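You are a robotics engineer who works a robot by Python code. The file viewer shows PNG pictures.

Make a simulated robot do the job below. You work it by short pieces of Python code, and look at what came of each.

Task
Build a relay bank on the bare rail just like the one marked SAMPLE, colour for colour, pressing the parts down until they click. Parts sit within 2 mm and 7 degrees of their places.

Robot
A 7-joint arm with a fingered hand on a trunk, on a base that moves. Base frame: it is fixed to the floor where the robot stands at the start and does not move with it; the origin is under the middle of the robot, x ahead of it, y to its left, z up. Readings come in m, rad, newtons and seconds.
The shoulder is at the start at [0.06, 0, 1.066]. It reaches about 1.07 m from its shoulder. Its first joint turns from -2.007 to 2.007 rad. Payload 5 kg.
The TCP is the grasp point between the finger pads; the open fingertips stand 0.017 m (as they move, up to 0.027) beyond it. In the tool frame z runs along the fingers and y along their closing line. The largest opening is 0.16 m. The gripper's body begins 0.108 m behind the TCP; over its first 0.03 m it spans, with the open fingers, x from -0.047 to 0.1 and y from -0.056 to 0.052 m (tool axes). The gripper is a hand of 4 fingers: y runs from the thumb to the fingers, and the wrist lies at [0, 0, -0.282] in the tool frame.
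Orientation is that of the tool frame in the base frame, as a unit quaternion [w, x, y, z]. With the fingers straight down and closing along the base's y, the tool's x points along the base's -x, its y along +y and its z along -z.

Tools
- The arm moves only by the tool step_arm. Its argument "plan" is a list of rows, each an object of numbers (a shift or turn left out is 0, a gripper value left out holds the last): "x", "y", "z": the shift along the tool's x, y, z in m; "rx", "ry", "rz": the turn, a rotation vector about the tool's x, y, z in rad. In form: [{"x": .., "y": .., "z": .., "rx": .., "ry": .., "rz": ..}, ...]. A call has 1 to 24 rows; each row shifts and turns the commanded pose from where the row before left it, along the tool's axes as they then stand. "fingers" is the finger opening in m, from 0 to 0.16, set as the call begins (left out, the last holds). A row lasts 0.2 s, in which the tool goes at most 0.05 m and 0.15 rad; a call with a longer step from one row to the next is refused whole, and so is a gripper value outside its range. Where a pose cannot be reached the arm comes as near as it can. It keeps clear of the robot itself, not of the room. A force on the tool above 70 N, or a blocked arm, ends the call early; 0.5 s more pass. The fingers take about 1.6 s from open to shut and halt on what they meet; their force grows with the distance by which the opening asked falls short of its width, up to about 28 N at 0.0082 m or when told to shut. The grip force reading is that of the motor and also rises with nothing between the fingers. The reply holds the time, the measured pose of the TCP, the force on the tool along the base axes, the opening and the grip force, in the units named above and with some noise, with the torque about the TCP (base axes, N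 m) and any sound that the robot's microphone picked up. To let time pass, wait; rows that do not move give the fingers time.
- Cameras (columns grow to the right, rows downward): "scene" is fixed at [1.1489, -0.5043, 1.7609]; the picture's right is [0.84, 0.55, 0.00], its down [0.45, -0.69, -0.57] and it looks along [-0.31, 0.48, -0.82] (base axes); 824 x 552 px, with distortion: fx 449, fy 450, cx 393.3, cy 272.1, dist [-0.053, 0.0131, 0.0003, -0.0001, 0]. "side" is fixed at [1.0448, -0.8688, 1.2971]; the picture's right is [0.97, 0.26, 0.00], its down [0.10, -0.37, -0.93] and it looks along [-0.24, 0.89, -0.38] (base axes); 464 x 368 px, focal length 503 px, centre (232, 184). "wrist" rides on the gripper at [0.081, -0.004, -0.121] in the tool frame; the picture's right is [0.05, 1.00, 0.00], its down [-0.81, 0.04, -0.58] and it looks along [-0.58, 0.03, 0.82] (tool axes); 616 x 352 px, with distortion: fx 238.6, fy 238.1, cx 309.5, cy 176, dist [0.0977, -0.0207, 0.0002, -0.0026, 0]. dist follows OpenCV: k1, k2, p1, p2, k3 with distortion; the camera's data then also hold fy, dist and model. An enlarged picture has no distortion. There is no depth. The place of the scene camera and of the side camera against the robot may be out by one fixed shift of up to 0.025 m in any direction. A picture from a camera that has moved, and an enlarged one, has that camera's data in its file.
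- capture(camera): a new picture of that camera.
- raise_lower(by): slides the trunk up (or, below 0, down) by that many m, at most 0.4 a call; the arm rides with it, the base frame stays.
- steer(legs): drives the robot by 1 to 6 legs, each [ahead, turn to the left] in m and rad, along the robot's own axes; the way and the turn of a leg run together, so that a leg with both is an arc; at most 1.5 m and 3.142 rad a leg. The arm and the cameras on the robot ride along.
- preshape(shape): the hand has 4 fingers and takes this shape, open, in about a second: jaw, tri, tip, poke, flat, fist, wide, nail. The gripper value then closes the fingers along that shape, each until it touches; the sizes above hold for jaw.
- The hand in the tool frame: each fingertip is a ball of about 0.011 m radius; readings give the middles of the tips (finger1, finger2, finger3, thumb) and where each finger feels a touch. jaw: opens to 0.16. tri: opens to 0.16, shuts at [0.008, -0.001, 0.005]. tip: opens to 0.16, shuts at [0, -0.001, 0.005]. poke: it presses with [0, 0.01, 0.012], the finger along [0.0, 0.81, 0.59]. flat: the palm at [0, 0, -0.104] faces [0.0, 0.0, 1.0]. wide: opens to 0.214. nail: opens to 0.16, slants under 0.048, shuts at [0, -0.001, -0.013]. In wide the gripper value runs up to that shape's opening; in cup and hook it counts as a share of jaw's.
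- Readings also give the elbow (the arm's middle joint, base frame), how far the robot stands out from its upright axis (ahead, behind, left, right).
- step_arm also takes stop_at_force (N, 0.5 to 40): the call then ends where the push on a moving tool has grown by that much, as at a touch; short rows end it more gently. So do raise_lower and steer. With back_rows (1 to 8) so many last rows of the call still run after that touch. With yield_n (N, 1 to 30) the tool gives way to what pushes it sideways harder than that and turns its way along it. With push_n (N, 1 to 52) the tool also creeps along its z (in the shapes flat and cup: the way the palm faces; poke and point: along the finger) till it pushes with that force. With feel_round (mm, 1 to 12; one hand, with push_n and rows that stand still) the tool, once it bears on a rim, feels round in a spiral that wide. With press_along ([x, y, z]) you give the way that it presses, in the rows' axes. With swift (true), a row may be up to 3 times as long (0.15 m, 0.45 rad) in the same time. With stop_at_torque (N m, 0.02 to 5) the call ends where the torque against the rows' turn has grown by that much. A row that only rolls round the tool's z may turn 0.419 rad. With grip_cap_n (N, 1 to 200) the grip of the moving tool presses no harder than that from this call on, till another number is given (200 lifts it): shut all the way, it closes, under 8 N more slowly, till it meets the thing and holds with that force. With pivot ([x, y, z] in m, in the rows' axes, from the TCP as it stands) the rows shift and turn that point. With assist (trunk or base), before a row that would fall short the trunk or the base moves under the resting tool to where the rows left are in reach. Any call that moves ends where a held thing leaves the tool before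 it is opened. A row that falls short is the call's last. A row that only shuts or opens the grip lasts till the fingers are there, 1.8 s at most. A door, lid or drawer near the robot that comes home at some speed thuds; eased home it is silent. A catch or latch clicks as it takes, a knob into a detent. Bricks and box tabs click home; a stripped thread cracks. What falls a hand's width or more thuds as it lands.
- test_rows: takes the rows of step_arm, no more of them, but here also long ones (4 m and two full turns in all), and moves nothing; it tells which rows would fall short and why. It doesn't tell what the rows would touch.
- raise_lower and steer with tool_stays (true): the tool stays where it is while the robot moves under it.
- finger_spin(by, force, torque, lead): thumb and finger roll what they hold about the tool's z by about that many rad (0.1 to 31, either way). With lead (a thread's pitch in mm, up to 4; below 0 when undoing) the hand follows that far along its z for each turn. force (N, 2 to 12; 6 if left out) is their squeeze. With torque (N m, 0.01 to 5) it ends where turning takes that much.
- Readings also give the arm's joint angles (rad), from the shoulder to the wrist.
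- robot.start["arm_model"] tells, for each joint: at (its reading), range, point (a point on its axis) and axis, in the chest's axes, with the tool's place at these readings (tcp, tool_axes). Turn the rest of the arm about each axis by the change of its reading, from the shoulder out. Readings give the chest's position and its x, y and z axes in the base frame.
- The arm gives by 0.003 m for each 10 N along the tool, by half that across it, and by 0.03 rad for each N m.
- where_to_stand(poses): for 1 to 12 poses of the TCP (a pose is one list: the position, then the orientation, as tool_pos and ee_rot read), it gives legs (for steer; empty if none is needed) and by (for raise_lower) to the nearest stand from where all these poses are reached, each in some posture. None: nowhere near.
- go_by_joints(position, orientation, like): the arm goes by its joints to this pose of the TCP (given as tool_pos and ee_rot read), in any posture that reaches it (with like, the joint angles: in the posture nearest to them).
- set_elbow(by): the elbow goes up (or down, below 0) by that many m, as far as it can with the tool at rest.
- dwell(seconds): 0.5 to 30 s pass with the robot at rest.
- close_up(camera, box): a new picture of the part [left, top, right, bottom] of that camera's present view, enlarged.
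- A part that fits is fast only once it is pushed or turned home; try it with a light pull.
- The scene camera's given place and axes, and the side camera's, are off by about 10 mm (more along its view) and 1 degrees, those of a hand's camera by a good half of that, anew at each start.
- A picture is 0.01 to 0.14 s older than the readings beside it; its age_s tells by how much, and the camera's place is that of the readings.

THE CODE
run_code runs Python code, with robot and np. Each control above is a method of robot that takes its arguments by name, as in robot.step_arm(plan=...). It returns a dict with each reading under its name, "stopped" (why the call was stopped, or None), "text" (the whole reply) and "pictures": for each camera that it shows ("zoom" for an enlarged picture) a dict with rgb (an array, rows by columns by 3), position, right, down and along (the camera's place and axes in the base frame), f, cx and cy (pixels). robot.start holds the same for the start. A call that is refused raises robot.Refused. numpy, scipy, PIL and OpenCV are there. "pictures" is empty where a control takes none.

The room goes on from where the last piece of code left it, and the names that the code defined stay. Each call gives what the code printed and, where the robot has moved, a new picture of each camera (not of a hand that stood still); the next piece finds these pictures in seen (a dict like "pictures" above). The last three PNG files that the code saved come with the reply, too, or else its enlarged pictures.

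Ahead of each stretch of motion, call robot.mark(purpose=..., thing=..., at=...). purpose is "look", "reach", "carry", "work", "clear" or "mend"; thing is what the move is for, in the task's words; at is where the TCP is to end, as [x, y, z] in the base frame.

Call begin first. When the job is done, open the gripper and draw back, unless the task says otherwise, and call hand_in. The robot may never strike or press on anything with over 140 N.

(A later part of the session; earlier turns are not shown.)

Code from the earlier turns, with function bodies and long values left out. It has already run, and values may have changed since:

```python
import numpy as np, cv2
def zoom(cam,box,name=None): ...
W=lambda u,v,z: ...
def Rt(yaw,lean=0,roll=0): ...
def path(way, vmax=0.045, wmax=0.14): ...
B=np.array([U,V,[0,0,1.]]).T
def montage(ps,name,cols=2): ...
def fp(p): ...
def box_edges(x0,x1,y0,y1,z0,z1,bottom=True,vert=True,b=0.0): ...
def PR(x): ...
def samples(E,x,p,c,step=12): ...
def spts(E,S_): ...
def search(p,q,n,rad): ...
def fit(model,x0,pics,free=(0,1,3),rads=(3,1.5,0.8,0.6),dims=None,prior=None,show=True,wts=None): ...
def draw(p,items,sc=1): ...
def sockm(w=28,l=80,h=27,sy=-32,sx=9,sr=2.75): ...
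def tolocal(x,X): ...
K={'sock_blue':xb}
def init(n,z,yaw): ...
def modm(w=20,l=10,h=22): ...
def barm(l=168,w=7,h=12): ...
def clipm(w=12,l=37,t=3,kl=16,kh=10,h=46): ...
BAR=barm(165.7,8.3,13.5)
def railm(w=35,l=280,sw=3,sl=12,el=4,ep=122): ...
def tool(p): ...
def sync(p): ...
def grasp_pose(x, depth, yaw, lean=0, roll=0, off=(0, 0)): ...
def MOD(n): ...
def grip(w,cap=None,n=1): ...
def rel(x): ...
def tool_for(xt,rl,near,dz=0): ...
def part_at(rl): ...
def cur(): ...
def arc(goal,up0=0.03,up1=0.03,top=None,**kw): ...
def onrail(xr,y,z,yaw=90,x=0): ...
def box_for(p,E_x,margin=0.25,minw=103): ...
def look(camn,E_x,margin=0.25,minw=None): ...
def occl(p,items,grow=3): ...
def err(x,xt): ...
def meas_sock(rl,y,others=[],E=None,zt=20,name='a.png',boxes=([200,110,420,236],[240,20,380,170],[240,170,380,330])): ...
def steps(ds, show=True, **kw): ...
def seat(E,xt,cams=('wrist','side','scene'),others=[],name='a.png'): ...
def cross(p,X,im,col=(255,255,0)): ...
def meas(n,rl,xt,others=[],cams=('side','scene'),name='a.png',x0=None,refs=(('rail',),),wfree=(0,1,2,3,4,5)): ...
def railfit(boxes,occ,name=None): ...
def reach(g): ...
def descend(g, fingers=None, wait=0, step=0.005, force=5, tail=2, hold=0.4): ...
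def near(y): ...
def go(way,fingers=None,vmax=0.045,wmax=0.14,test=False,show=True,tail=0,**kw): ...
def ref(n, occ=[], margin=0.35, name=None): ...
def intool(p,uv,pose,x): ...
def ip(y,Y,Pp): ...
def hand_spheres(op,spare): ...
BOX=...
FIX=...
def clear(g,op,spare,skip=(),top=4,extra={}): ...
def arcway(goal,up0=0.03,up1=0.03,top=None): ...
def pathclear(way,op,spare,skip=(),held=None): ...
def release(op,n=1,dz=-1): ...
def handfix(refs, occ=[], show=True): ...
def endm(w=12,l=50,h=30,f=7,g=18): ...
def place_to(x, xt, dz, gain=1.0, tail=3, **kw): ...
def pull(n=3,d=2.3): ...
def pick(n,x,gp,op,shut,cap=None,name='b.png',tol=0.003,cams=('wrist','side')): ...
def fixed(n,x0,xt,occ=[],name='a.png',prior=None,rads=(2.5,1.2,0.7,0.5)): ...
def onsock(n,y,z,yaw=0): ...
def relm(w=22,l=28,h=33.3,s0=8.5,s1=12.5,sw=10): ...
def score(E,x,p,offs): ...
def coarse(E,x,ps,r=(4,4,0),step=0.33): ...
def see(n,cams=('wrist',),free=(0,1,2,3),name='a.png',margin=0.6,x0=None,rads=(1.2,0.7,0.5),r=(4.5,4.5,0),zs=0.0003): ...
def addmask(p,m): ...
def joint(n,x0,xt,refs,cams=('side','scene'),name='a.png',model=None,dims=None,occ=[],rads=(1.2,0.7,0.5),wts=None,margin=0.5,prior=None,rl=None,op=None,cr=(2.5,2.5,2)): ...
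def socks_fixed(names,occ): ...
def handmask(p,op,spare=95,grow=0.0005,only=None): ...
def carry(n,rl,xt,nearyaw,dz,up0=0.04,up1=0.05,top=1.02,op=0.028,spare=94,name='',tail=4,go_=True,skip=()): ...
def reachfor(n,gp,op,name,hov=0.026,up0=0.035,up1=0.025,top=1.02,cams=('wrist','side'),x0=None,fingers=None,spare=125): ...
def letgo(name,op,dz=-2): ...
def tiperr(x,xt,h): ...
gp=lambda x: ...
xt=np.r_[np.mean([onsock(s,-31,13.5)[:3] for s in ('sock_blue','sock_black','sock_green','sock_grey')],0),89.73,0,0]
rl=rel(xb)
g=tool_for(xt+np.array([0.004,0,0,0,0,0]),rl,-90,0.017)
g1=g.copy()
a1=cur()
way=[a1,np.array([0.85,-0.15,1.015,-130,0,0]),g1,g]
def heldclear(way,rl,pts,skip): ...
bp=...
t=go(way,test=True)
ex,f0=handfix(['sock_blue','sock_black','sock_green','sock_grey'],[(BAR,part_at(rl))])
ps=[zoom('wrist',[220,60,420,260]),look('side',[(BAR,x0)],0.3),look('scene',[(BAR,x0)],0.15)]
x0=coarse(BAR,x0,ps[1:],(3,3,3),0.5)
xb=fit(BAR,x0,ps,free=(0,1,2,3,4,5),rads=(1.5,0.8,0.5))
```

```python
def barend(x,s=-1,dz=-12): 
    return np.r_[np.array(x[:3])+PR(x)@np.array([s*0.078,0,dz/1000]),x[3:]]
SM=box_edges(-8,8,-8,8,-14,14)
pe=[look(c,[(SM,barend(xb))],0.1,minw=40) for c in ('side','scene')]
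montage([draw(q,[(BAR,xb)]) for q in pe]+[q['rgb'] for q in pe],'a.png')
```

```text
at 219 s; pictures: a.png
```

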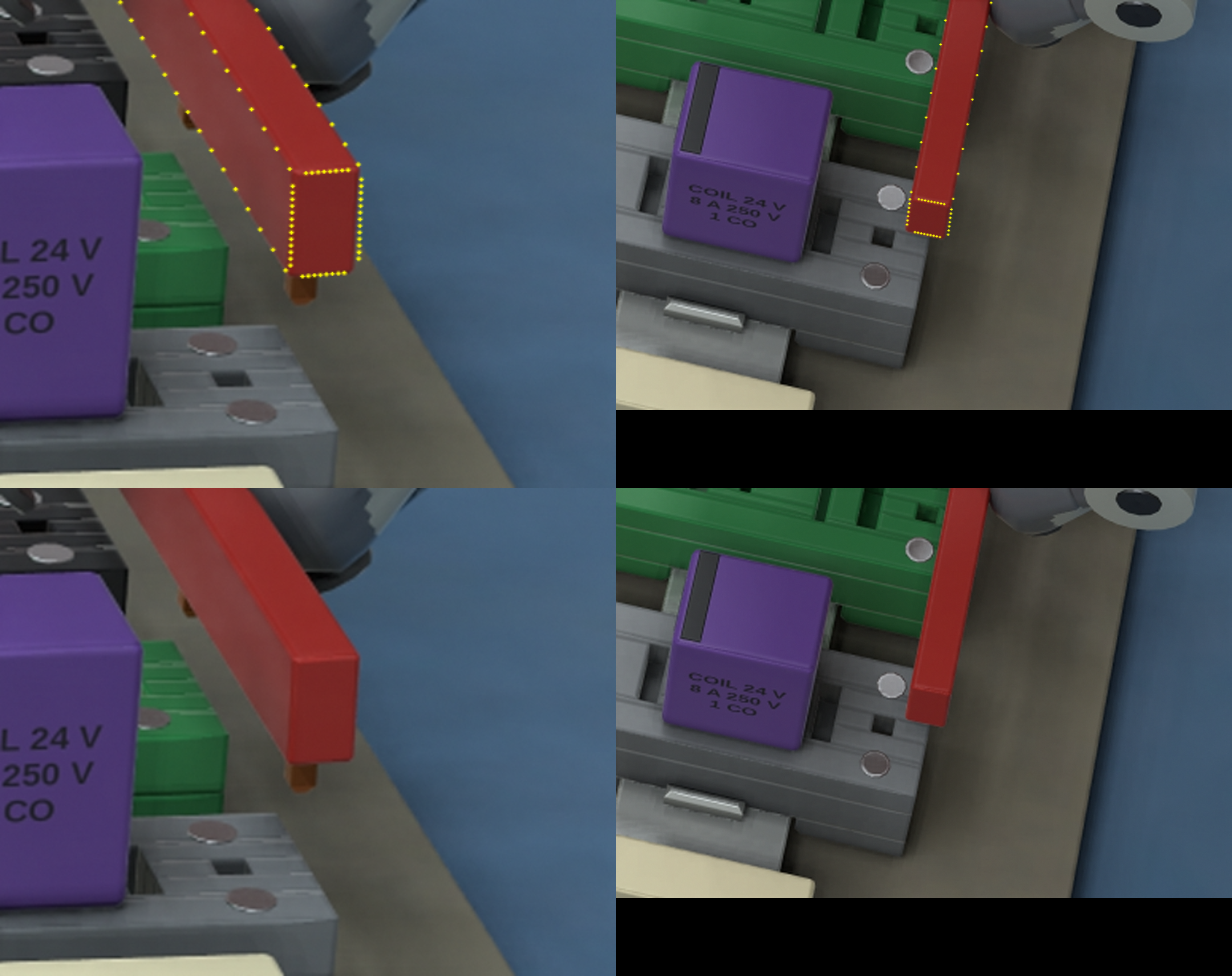

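```python
def barm(w=8.0,h=13.8,L=165.6,pins=True):
    E=box_edges(-L/2,L/2,-w/2,w/2,-h,0,b=0.4)
    # short pieces near the near end give that end more samples
    E+=[e for e in box_edges(-L/2,-L/2+30,-w/2,w/2,-h,0,b=0.4) if e[0][0]!=e[1][0]]
    if pins: E+=[e for e in box_edges(-76.5,-73.5,-1.5,1.5,-h-5.5,-h-3.6) if e[0][2]!=e[1][2]]
    return E
pw=ps[0]
out=fit(lambda w,h:barm(w,h),xb,[pw,ps[1],ps[2]]+pe,free=(0,1,2,3,4,5),rads=(1.2,0.7,0.4),dims=(8.2,13.6));xb2,dm=out;print(err(xb2,xt))
BAR2=barm(*dm)
holes=[(box_edges(-2,2,-33,-29,-0.01,0,bottom=False,vert=False),K[s]) for s in ('sock_grey','sock_green')]
montage([draw(q,[(BAR2,xb2)]+holes) for q in pe+[pw,ps[1]]],'a.png')
```

```text
fit [ 0.936  -0.3076  0.9287] [90.06  0.22 -1.44] dims [ 8.  13.1] sd [0.05 0.1  0.11 0.04 0.08 0.3  0.04 0.11] n [53, 69, 51, 77, 61] inl 0.88
[ 6.87  0.98 16.48  0.33  0.22 -1.44]
at 219 s; pictures: a.png
```

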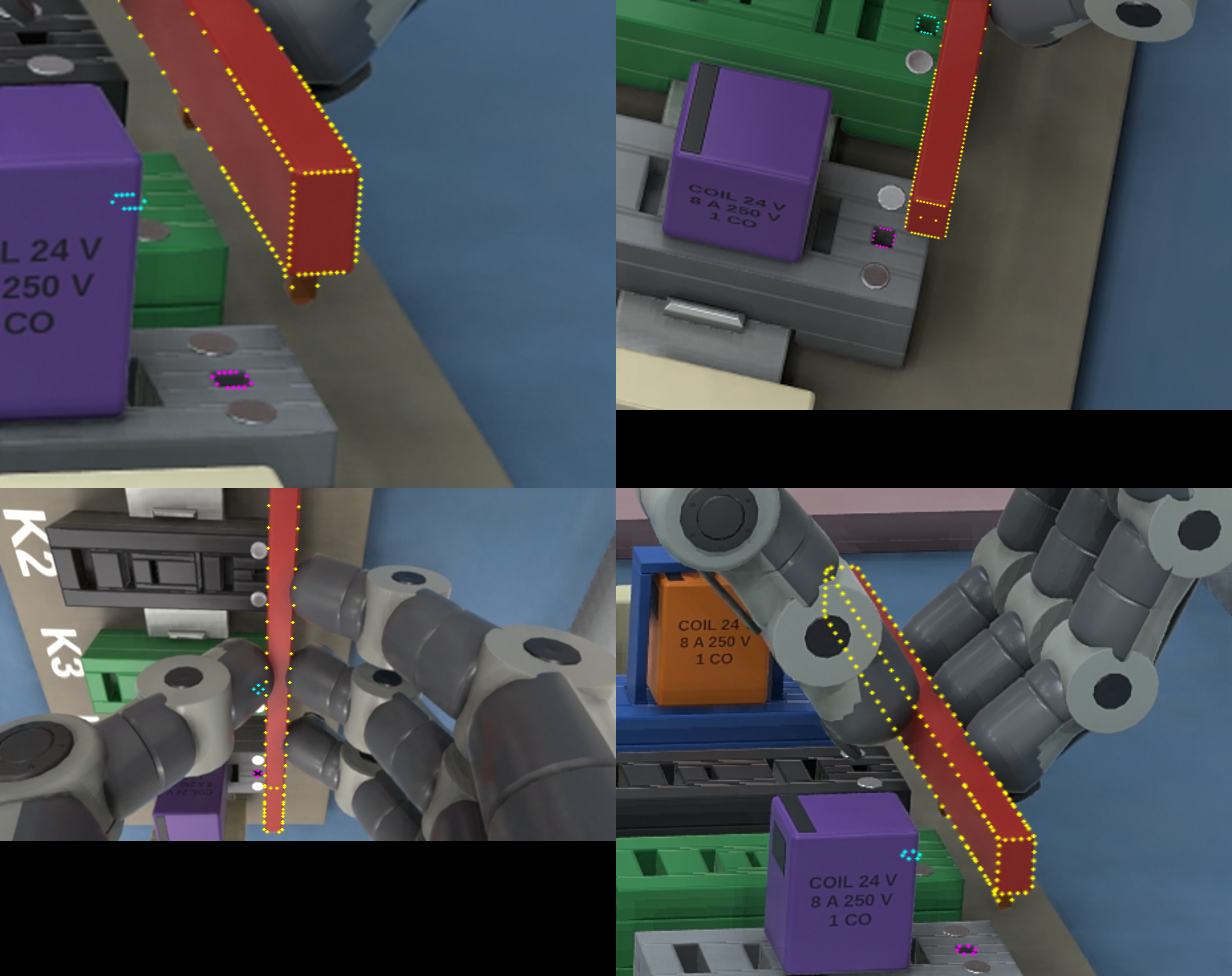

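```python
BAR2=barm(8.0,13.1,165.8)
def barmeas(rl,x0=None,cr=(2.5,2.5,2.5)):
    ex,f0=handfix(['sock_blue','sock_black','sock_green','sock_grey'],[(BAR,part_at(rl) if x0 is None else x0)]);sync(f0)
    x0=part_at(rl) if x0 is None else x0;print('pred',err(x0,xt))
    ps=[zoom('wrist',[220,20,420,265]),look('side',[(BAR,x0)],0.3),look('scene',[(BAR,x0)],0.15)]+[look(c,[(SM,barend(x0))],0.1,minw=40) for c in ('side','scene')]
    ps[0]['ex']=ex
    x0=coarse(BAR2,x0,ps[1:],cr,0.5)
    x=fit(BAR2,x0,ps,free=(0,1,2,3,4,5),rads=(1.2,0.7,0.4));print('bar err',err(x,xt))
    for a in (-75,75):
        print(' pin',a,np.round((np.array(x[:3])+PR(x)@np.array([a,0,-20])/1000-np.array(xt[:3])-PR(xt)@np.array([a,0,-20])/1000)*1000,2))
    montage([draw(q,[(BAR2,x)]+holes[:1]) for q in ps[3:]+ps[:2]],'a.png');return x
rl=place_to(xb2,xt,0.0108,tail=4)
x=barmeas(rl)
```

```text
t 220.9 uvz [ 0.9295 -0.3093  0.9253] meas-cmd mm [-2.3 -0.3  0.1] rot mrad [-1.3  0.7 -4.4] F [0.6, -0.7, -0.5] M [0.03, 0.01, -0.01] open 0.0057 grip 15.2 stop None
   q [0.141, 1.105, -0.047, 0.866, -0.333, 1.358, -0.637] chest z 1.1856 tips [[0.03, 0.0094, 0.0058], [0.0001, 0.0101, 0.0057], [-0.0296, 0.0098, 0.0064], [0.0001, -0.0161, 0.0029]]
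    ['mean force: [0.01, -0.09, -0.2]', 'touch: [[0.0306, 0.0018, 0.0056], [-0.0003, 0.0022, 0.0067], [-0.0299, 0.0018, 0.0057], [0.0, -0.0053, 0.0037]]', "joints allow a turn about the tool's z of: [4.014, -2.618]"]
handfix [-0.27 -0.4  -0.49 -0.03 -0.01  0.14]
sync shift mm [-2.7  0.2  1.3] pose [ 0.9291 -0.3088  0.9265] [-90.41   0.1   -1.29]
pred [-2.66  0.19 12.1  -0.21 -0.2   0.01]
fit [ 0.9268 -0.3089  0.9234] [89.88  0.54  0.16] dims None sd [0.04 0.07 0.11 0.03 0.09 0.22] n [58, 64, 51, 74, 62] inl 0.89
bar err [-2.3  -0.35 11.2   0.15  0.54  0.16]
 pin -75 [-2.16 -0.16 10.49]
 pin 75 [-2.55 -0.16 11.91]
at 221 s; pictures: scene, wrist, side, a.png
```

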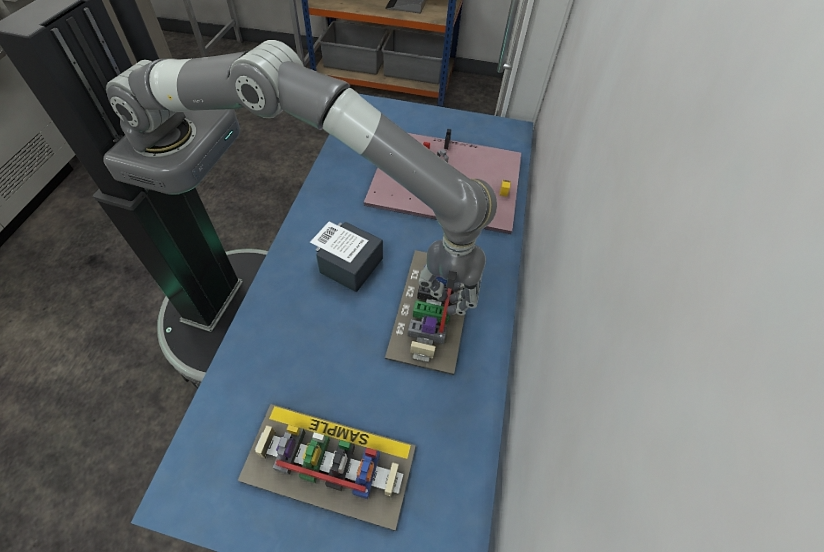

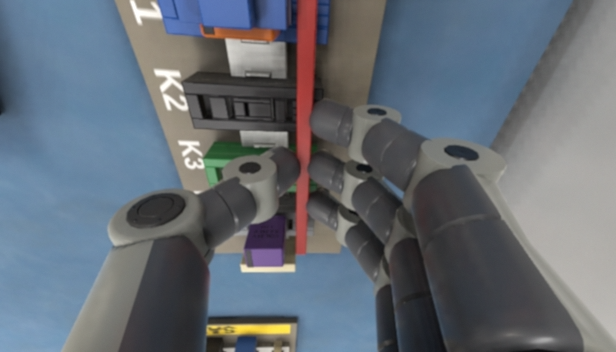

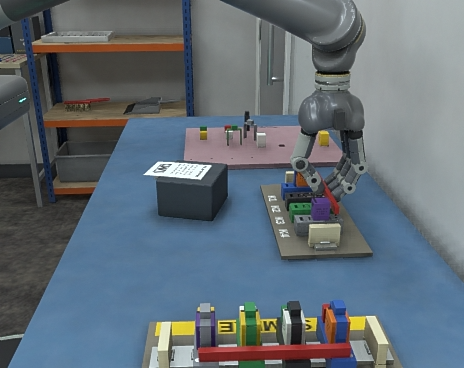

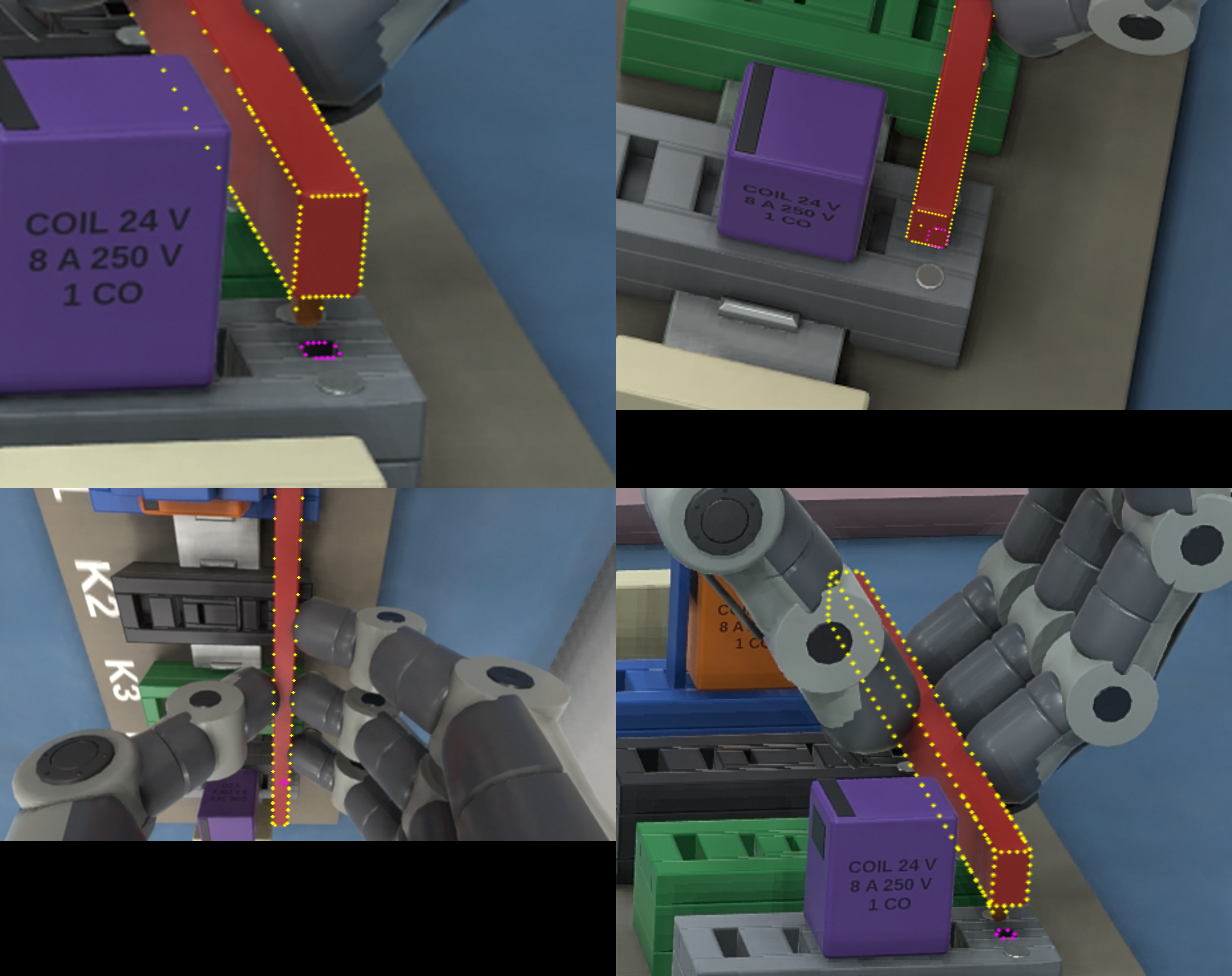

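```python
rl=place_to(x,xt+np.array([-0.0002,0,0,0,0,0]),0.0097,gain=0.7,tail=3)
x=barmeas(rl)
```

```text
t 222.2 uvz [ 0.9322 -0.3102  0.9248] meas-cmd mm [ 1.  -1.8 -0.2] rot mrad [-1.4 -0.1 -1. ] F [0.2, -0.1, -0.4] M [0.01, 0.0, 0.0] open 0.0057 grip 15.8 stop None
   q [0.136, 1.108, -0.051, 0.862, -0.335, 1.353, -0.628] chest z 1.1856 tips [[0.03, 0.0094, 0.0058], [0.0001, 0.0101, 0.0057], [-0.0296, 0.0098, 0.0064], [0.0001, -0.0161, 0.0029]]
    ['mean force: [0.03, -0.03, -0.19]', 'touch: [[0.0297, 0.0021, 0.0059], [0.0001, 0.0019, 0.0062], [-0.0299, 0.0017, 0.0062], [0.0007, -0.0059, 0.0038]]', "joints allow a turn about the tool's z of: [4.014, -2.618]"]
handfix [-0.56 -1.65 -0.19 -0.1  -0.12  0.13]
sync shift mm [-0.4 -1.5  0.1] pose [ 0.9308 -0.3099  0.9251] [-90.46   0.57  -1.48]
pred [-0.67 -1.51  9.78  0.1   0.07 -0.02]
fit [ 0.9287 -0.3088  0.9217] [89.88  0.04  0.07] dims None sd [0.04 0.07 0.11 0.03 0.09 0.24] n [58, 65, 53, 70, 60] inl 0.87
bar err [-0.39 -0.24  9.47  0.15  0.04  0.07]
 pin -75 [-0.22 -0.23  9.42]
 pin 75 [-0.61 -0.22  9.51]
at 222 s; pictures: scene, wrist, side, a.png
```

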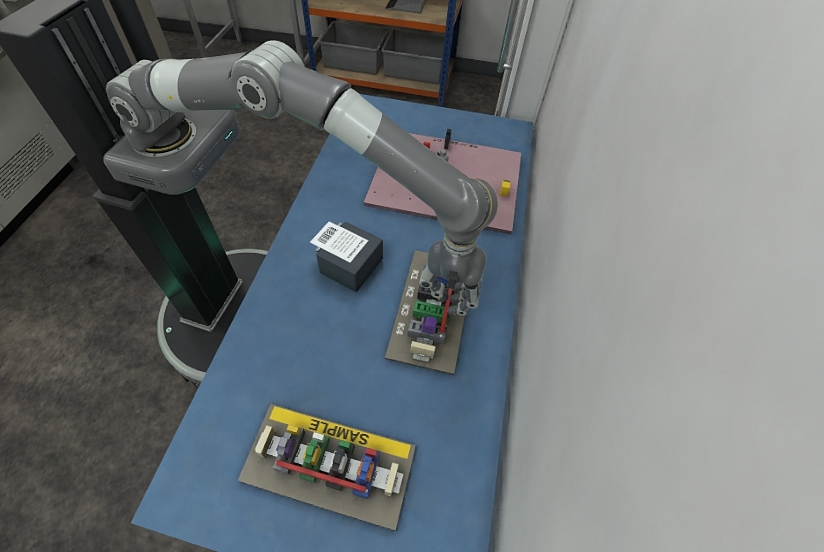

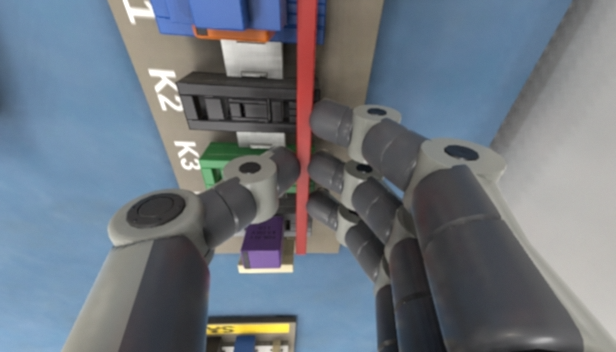

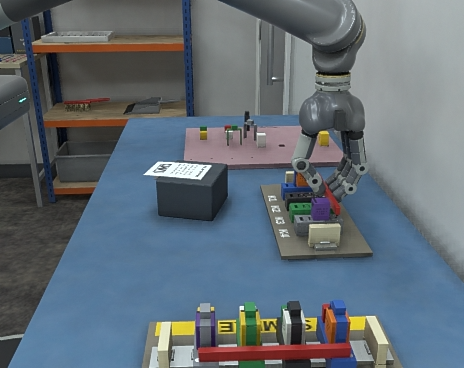

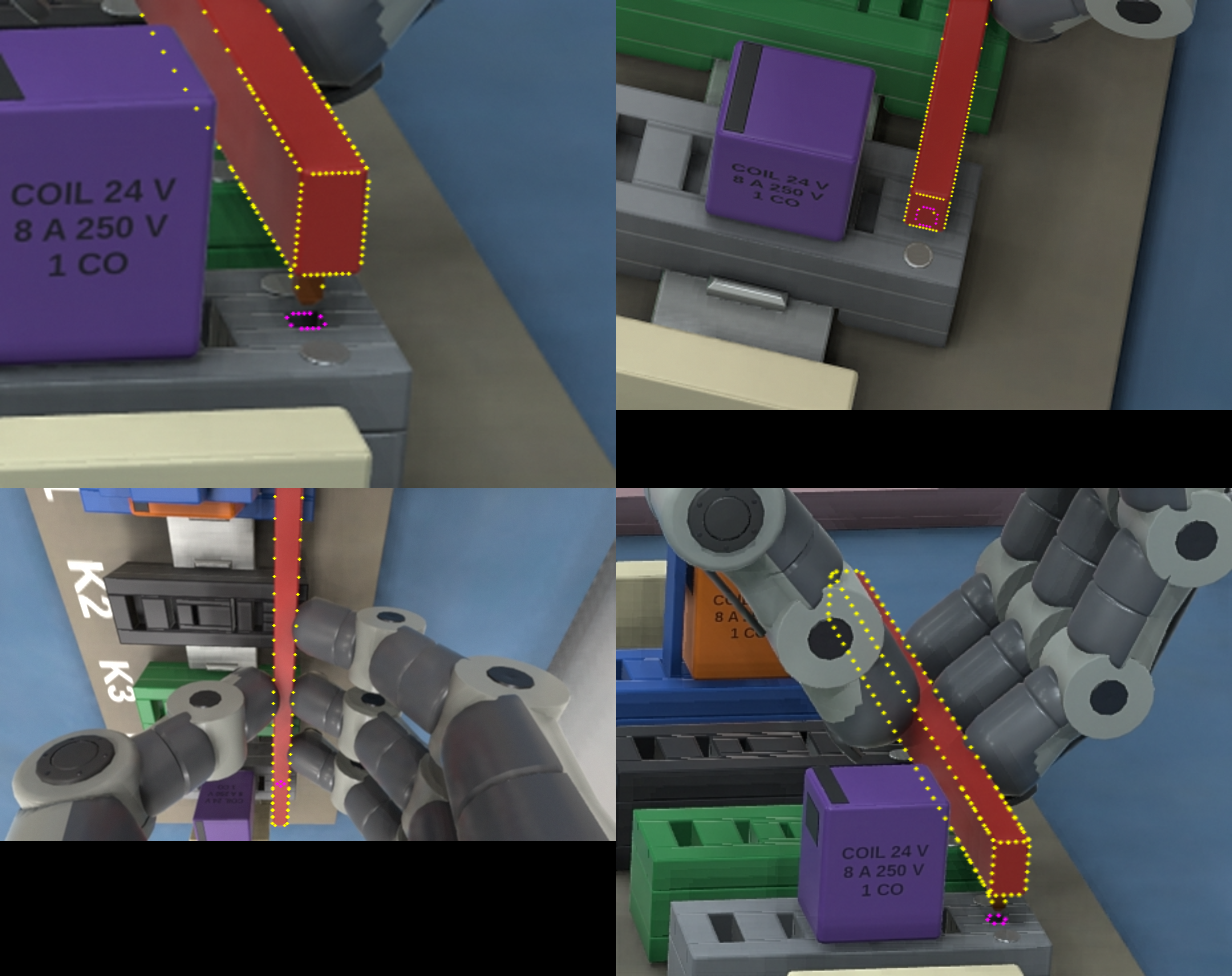

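```python
robot.mark(purpose='work',thing='red bar',at=list(W(xt[0]+0.002,xt[1],xt[2]+0.002)))
rl=rel(x)
r=steps([(0.3,0.25,-1.2),(0,0,-1.5)]+[(0,0.03,-2)]*6,stop_at_force=7)
x=barmeas(rl,cr=(2,2,4))
```

```text
t 224.5 uvz [ 0.9314 -0.3092  0.9145] meas-cmd mm [0.3 0.3 4.1] rot mrad [-0.3  1.5 -2.7] F [-0.4, -1.0, 1.8] M [0.05, 0.03, -0.01] open 0.0058 grip 16.4 stop stopped in row 8: the force on the tool changed by as much as was asked; the commanded pose now lies on the row's line, as far along as the tool got
   q [0.136, 1.121, -0.047, 0.866, -0.33, 1.335, -0.621] chest z 1.1855 tips [[0.03, 0.0094, 0.0058], [0.0001, 0.0101, 0.0057], [-0.0296, 0.0098, 0.0064], [0.0001, -0.0161, 0.0029]]
    ['touch: [[0.0296, 0.0029, 0.0063], [0.0, 0.002, 0.0055], [-0.0307, 0.0019, 0.0062], [0.0008, -0.0056, 0.0037]]', "joints allow a turn about the tool's z of: [4.014, -2.618]", "stopped in row 8: the force on the tool changed by as much as was asked; the commanded pose now lies on the row's line, as far along as the tool got"]
handfix [-1.26 -1.22 -0.92 -0.11 -0.09  0.23]
sync shift mm [-1.4  0.5  0.8] pose [ 0.93   -0.3087  0.9153] [-90.47   0.36  -1.48]
pred [-1.17  1.   -0.32  0.14  0.24  0.06]
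fit [ 0.9286 -0.3081  0.9126] [89.86  0.17  0.52] dims None sd [0.04 0.08 0.13 0.03 0.1  0.34] n [58, 56, 52, 65, 59] inl 0.91
bar err [-0.58  0.43  0.44  0.13  0.17  0.52]
 pin -75 [-0.59  0.49  0.23]
 pin 75 [-0.94  0.49  0.66]
at 224 s; pictures: scene, wrist, side, a.png
```

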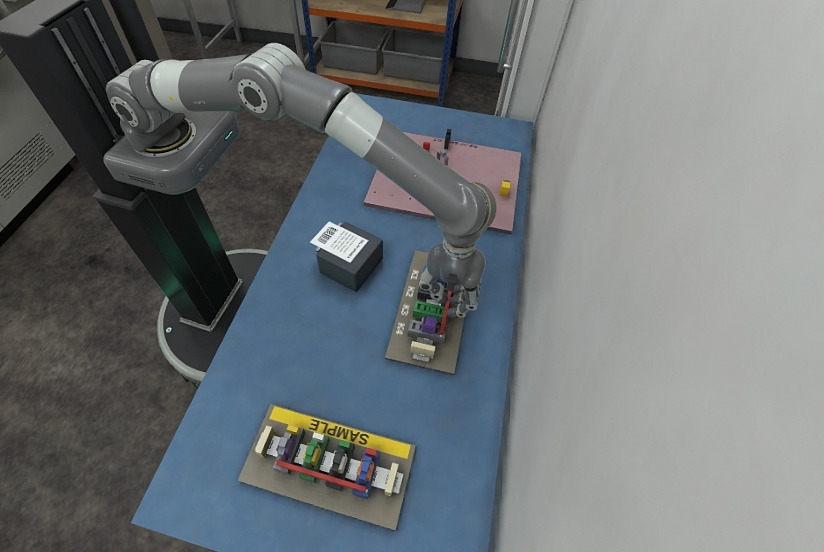

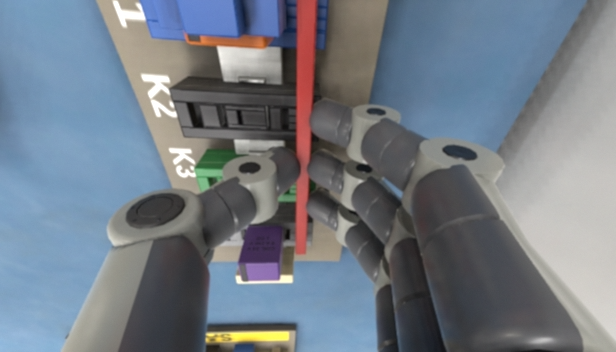

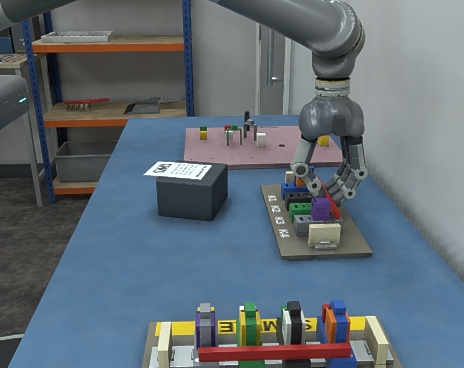

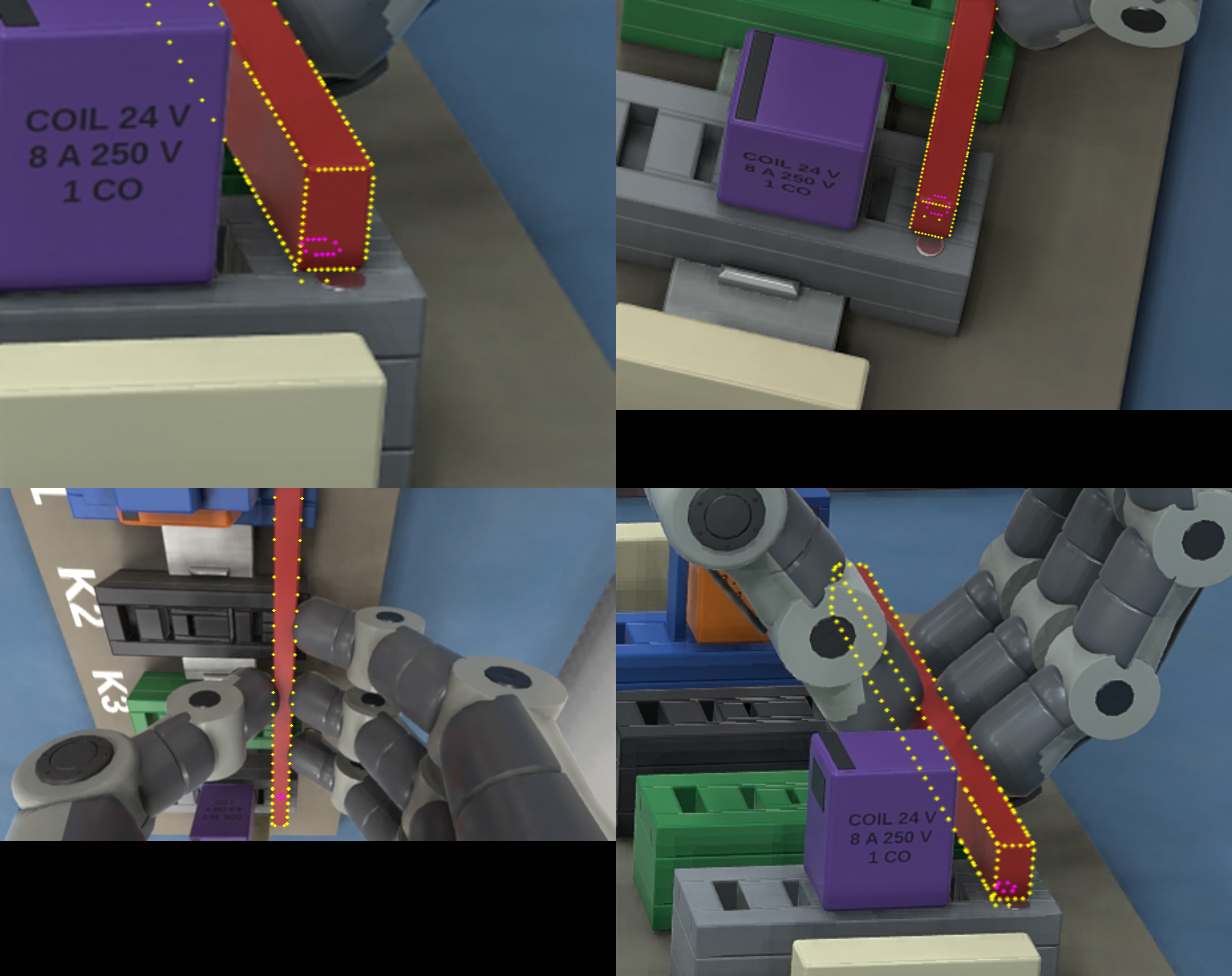

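```python
rl=rel(x)
r=steps([(0.1,0,-1.5)]+[(0.05,0,-2)]*6,stop_at_force=22,fingers=0.0,grip_cap_n=200)
x=barmeas(rl,x0=x,cr=(1,1,2))
```

```text
t 226.2 uvz [ 0.9312 -0.3097  0.9132] meas-cmd mm [ 0.8 -1.  11.4] rot mrad [ 0.4 -7.4 -2.5] F [-3.0, -1.0, 23.0] M [-0.02, 0.06, 0.01] open 0.0078 grip 28.4 stop None
   q [0.136, 1.127, -0.047, 0.859, -0.326, 1.325, -0.618] chest z 1.1848 tips [[0.0305, 0.0089, 0.0044], [0.0005, 0.0091, 0.0049], [-0.0301, 0.009, 0.0061], [0.0004, -0.0158, 0.0022]]
    ['touch: [[0.0292, 0.0009, 0.0048], [0.0001, 0.0009, 0.0057], [-0.0293, 0.0011, 0.0046], [0.0001, -0.0069, 0.0026]]', "joints allow a turn about the tool's z of: [4.014, -2.618]"]
handfix [-0.55 -1.59  0.02 -0.08 -0.1   0.23]
sync shift mm [ 1.  -0.8 12.6] pose [ 0.9314 -0.3095  0.9144] [-90.43   0.51  -1.91]
pred [-0.58  0.43  0.44  0.13  0.17  0.52]
fit [ 0.9288 -0.3085  0.9126] [89.93  0.1   0.72] dims None sd [0.04 0.08 0.1  0.03 0.07 0.32] n [57, 60, 50, 68, 59] inl 0.91
bar err [-0.35  0.02  0.44  0.2   0.1   0.72]
 pin -75 [-0.35  0.05  0.31]
 pin 75 [-0.86  0.06  0.58]
at 226 s; pictures: scene, wrist, side, a.png
```

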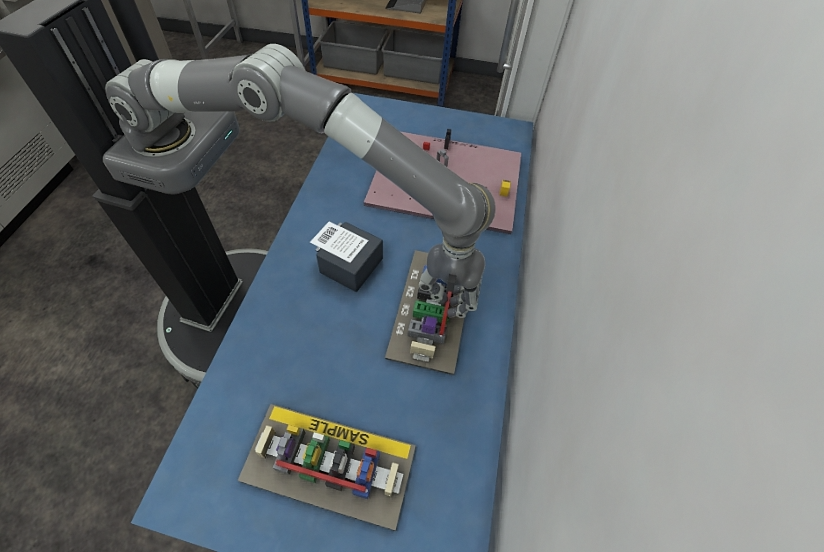

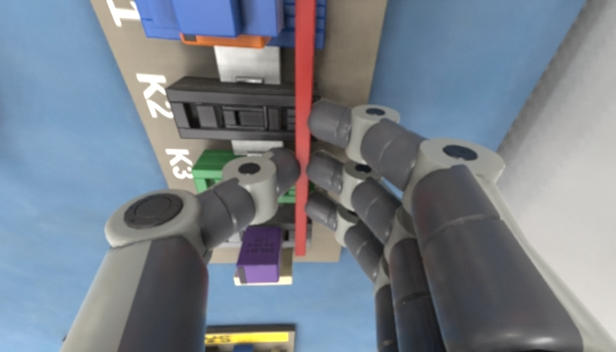

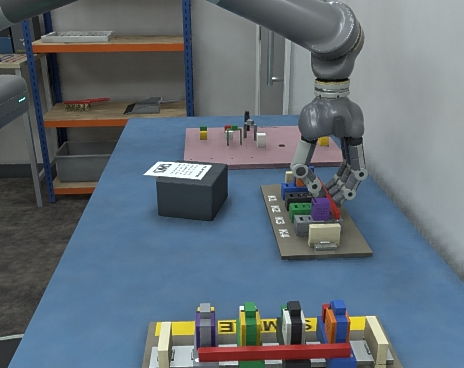

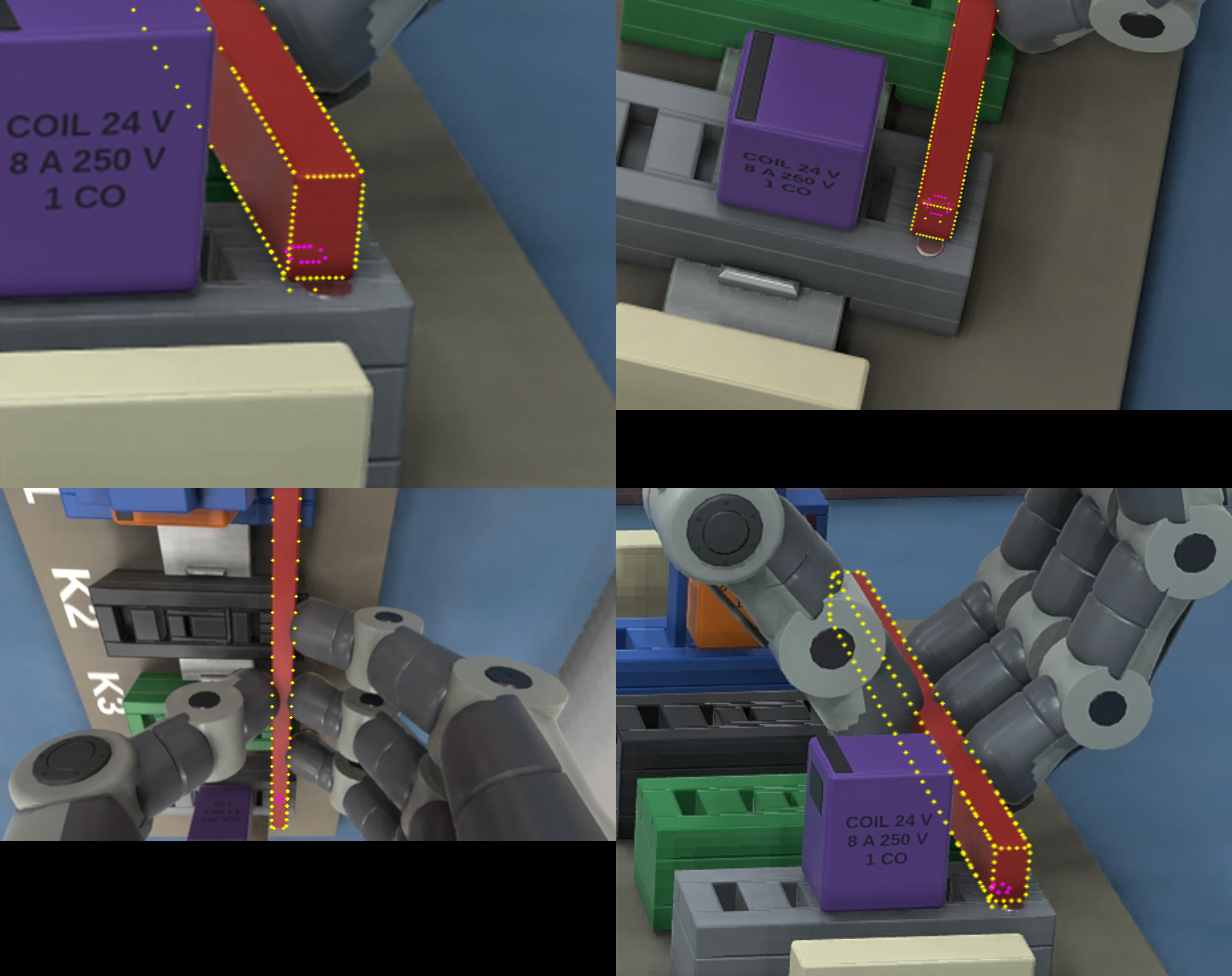

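```python
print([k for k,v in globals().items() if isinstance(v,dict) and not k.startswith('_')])
for k in ('S','SAMP','KS','SK','samp'):
    if k in globals(): print(k,globals()[k])
zoom('side',[150,290,400,368],'a.png');zoom('scene',[255,425,400,515],'b.png')
```

```text
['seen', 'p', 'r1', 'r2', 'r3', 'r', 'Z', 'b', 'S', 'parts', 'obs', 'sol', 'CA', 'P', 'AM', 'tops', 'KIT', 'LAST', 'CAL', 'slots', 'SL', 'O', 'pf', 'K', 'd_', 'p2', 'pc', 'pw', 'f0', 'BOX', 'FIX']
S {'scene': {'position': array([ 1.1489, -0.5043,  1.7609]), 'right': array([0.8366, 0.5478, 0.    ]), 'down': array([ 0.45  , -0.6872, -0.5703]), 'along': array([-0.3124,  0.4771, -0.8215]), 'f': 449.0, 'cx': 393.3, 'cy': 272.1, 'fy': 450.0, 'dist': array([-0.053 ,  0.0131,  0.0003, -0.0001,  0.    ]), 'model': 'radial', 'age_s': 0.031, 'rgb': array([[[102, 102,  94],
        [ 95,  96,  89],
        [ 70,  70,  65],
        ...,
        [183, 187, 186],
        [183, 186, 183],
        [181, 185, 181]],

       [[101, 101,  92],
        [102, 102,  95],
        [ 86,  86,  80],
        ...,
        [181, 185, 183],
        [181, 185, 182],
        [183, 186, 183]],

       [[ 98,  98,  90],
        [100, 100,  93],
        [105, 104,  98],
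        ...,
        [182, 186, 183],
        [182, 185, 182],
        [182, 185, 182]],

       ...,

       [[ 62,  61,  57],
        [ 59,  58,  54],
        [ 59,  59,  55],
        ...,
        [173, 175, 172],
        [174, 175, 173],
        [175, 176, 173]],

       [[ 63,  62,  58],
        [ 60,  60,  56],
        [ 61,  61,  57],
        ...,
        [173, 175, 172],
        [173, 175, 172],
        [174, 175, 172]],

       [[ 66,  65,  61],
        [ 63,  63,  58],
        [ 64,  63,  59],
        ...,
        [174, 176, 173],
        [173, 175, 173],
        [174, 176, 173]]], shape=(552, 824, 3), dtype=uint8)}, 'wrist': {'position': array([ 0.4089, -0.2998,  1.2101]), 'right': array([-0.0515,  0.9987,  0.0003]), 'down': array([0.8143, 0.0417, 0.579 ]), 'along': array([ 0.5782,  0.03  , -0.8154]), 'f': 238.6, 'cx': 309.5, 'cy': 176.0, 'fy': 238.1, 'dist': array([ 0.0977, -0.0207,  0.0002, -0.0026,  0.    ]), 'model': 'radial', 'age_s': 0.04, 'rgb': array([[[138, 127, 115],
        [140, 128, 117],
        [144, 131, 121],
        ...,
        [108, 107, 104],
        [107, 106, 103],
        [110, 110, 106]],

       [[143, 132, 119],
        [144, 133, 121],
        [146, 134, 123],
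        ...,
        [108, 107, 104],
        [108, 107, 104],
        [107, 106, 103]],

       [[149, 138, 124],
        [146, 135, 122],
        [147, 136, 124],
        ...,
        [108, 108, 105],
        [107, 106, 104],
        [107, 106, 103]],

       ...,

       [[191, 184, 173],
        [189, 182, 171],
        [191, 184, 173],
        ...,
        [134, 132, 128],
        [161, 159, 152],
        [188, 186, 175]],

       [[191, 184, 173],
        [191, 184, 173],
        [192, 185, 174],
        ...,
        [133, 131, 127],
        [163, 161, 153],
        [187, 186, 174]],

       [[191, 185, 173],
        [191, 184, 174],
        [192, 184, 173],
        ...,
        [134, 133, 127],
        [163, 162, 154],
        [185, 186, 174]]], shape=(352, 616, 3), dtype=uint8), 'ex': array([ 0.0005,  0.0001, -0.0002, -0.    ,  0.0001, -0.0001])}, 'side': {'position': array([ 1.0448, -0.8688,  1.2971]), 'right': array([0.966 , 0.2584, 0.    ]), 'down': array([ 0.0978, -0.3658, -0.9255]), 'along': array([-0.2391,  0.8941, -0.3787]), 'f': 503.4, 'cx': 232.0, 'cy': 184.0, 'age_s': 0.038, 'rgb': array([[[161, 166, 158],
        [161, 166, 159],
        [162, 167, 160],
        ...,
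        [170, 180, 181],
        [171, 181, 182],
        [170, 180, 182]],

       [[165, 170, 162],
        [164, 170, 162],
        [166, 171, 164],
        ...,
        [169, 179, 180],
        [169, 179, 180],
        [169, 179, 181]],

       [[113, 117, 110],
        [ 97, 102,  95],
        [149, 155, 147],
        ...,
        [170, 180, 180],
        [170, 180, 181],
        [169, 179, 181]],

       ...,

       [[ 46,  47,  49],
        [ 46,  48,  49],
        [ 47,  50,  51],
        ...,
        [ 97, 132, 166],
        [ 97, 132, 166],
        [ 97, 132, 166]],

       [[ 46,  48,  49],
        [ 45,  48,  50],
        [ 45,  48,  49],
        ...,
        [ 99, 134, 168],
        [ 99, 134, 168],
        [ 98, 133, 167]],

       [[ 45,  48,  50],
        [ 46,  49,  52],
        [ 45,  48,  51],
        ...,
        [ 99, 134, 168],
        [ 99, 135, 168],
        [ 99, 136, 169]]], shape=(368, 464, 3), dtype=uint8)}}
at 226 s; pictures: a.png, b.png
```

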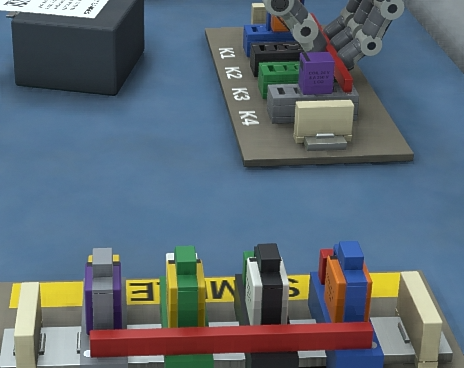

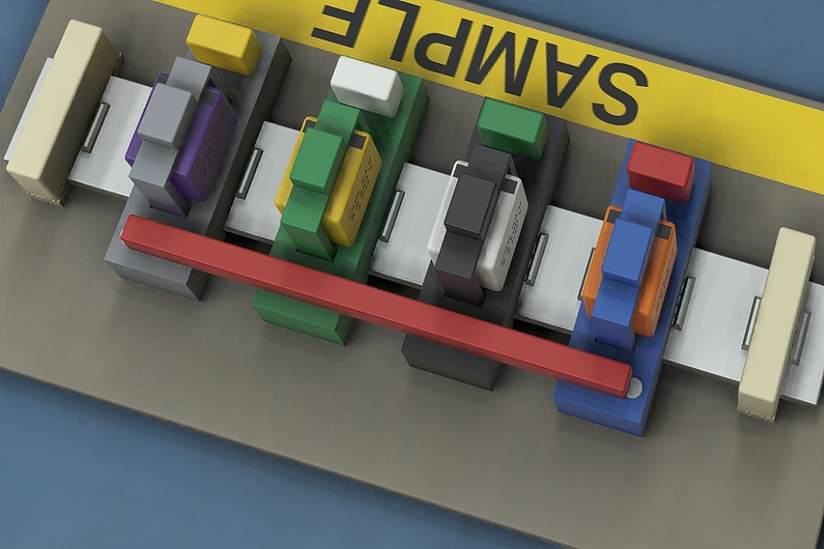

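```python
a=zoom('side',[325,335,365,367]);b=zoom('side',[190,335,230,367]);c=zoom('side',[315,200,355,232]);d=zoom('scene',[352,475,382,497])
montage([q['rgb'] for q in (a,b,c,d)],'a.png')
```

```text
at 226 s; pictures: a.png
```

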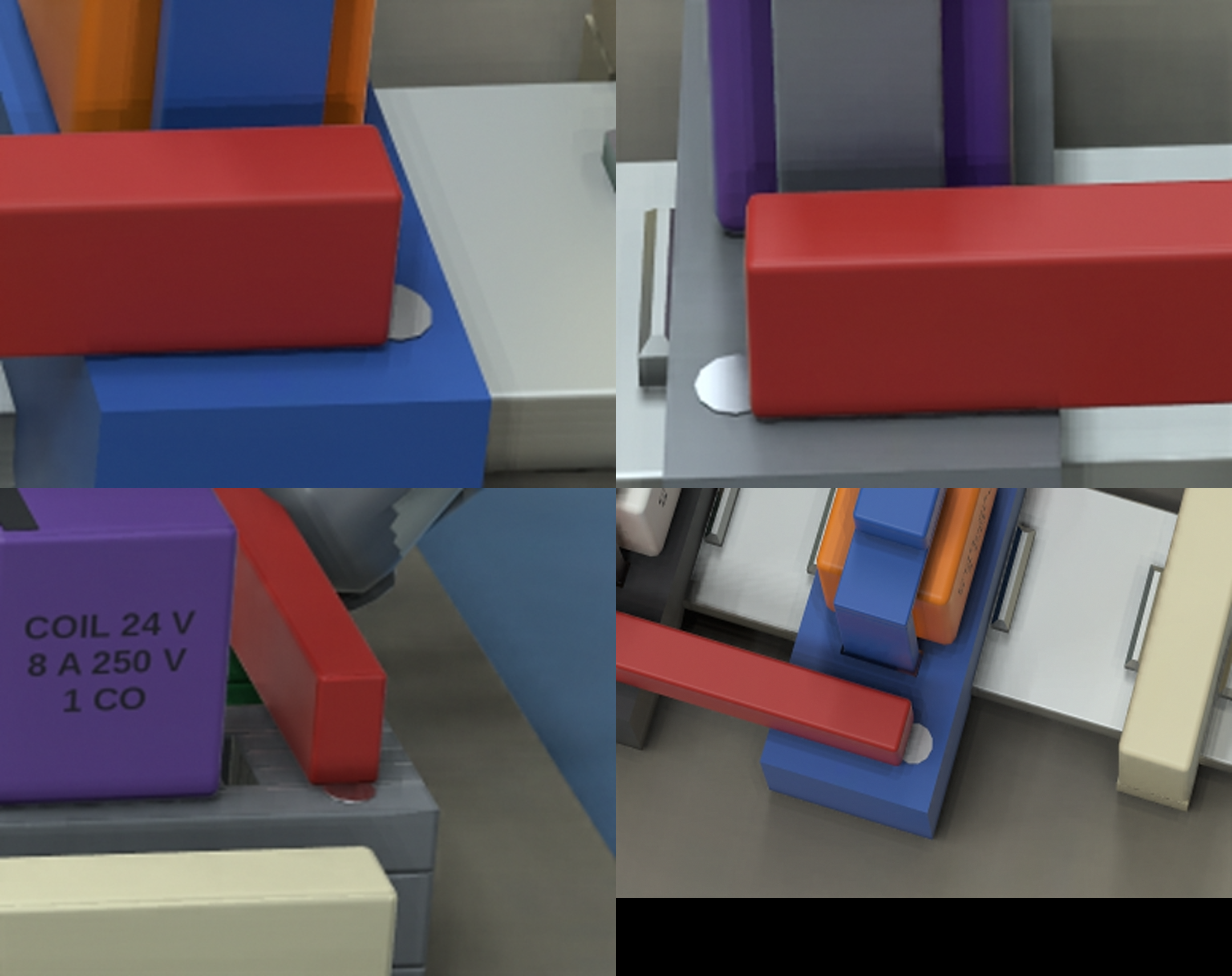

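```python
r=steps([(0.3,0.1,-2)]*4+[(0,0,0)]*2,stop_at_force=17)
x=barmeas(rl,x0=x,cr=(1,1,2))
```

```text
t 227.6 uvz [ 0.9333 -0.3084  0.9118] meas-cmd mm [0.7 0.7 5.4] rot mrad [-2.9 -4.4 -0.5] F [-6.4, -0.4, 34.5] M [0.01, 0.02, 0.04] open 0.0093 grip 27.8 stop None
   q [0.136, 1.133, -0.047, 0.853, -0.326, 1.323, -0.616] chest z 1.1854 tips [[0.0303, 0.0086, 0.0035], [-0.0002, 0.0078, 0.0051], [-0.0301, 0.009, 0.0061], [0.0004, -0.0158, 0.0022]]
    ['mean force: [-6.59, -1.02, 32.91]', 'touch: [[0.03, 0.0012, 0.0049], [-0.0003, 0.0003, 0.004], [-0.0298, 0.0007, 0.0049], [-0.0002, -0.0072, 0.0021]]', "joints allow a turn about the tool's z of: [4.014, -2.618]"]
handfix [-0.73 -0.84 -0.09 -0.01 -0.09  0.25]
sync shift mm [-0.7  0.3  6.9] pose [ 0.9319 -0.3088  0.9133] [-90.36   0.65  -2.04]
pred [-0.35  0.02  0.44  0.2   0.1   0.72]
fit [ 0.9289 -0.3086  0.9126] [89.91  0.11  0.8 ] dims None sd [0.04 0.07 0.11 0.04 0.09 0.29] n [57, 61, 51, 70, 59] inl 0.89
bar err [-0.23 -0.01  0.42  0.18  0.11  0.8 ]
 pin -75 [-0.27  0.02  0.28]
 pin 75 [-0.74  0.02  0.56]
at 228 s; pictures: scene, wrist, side, a.png
```

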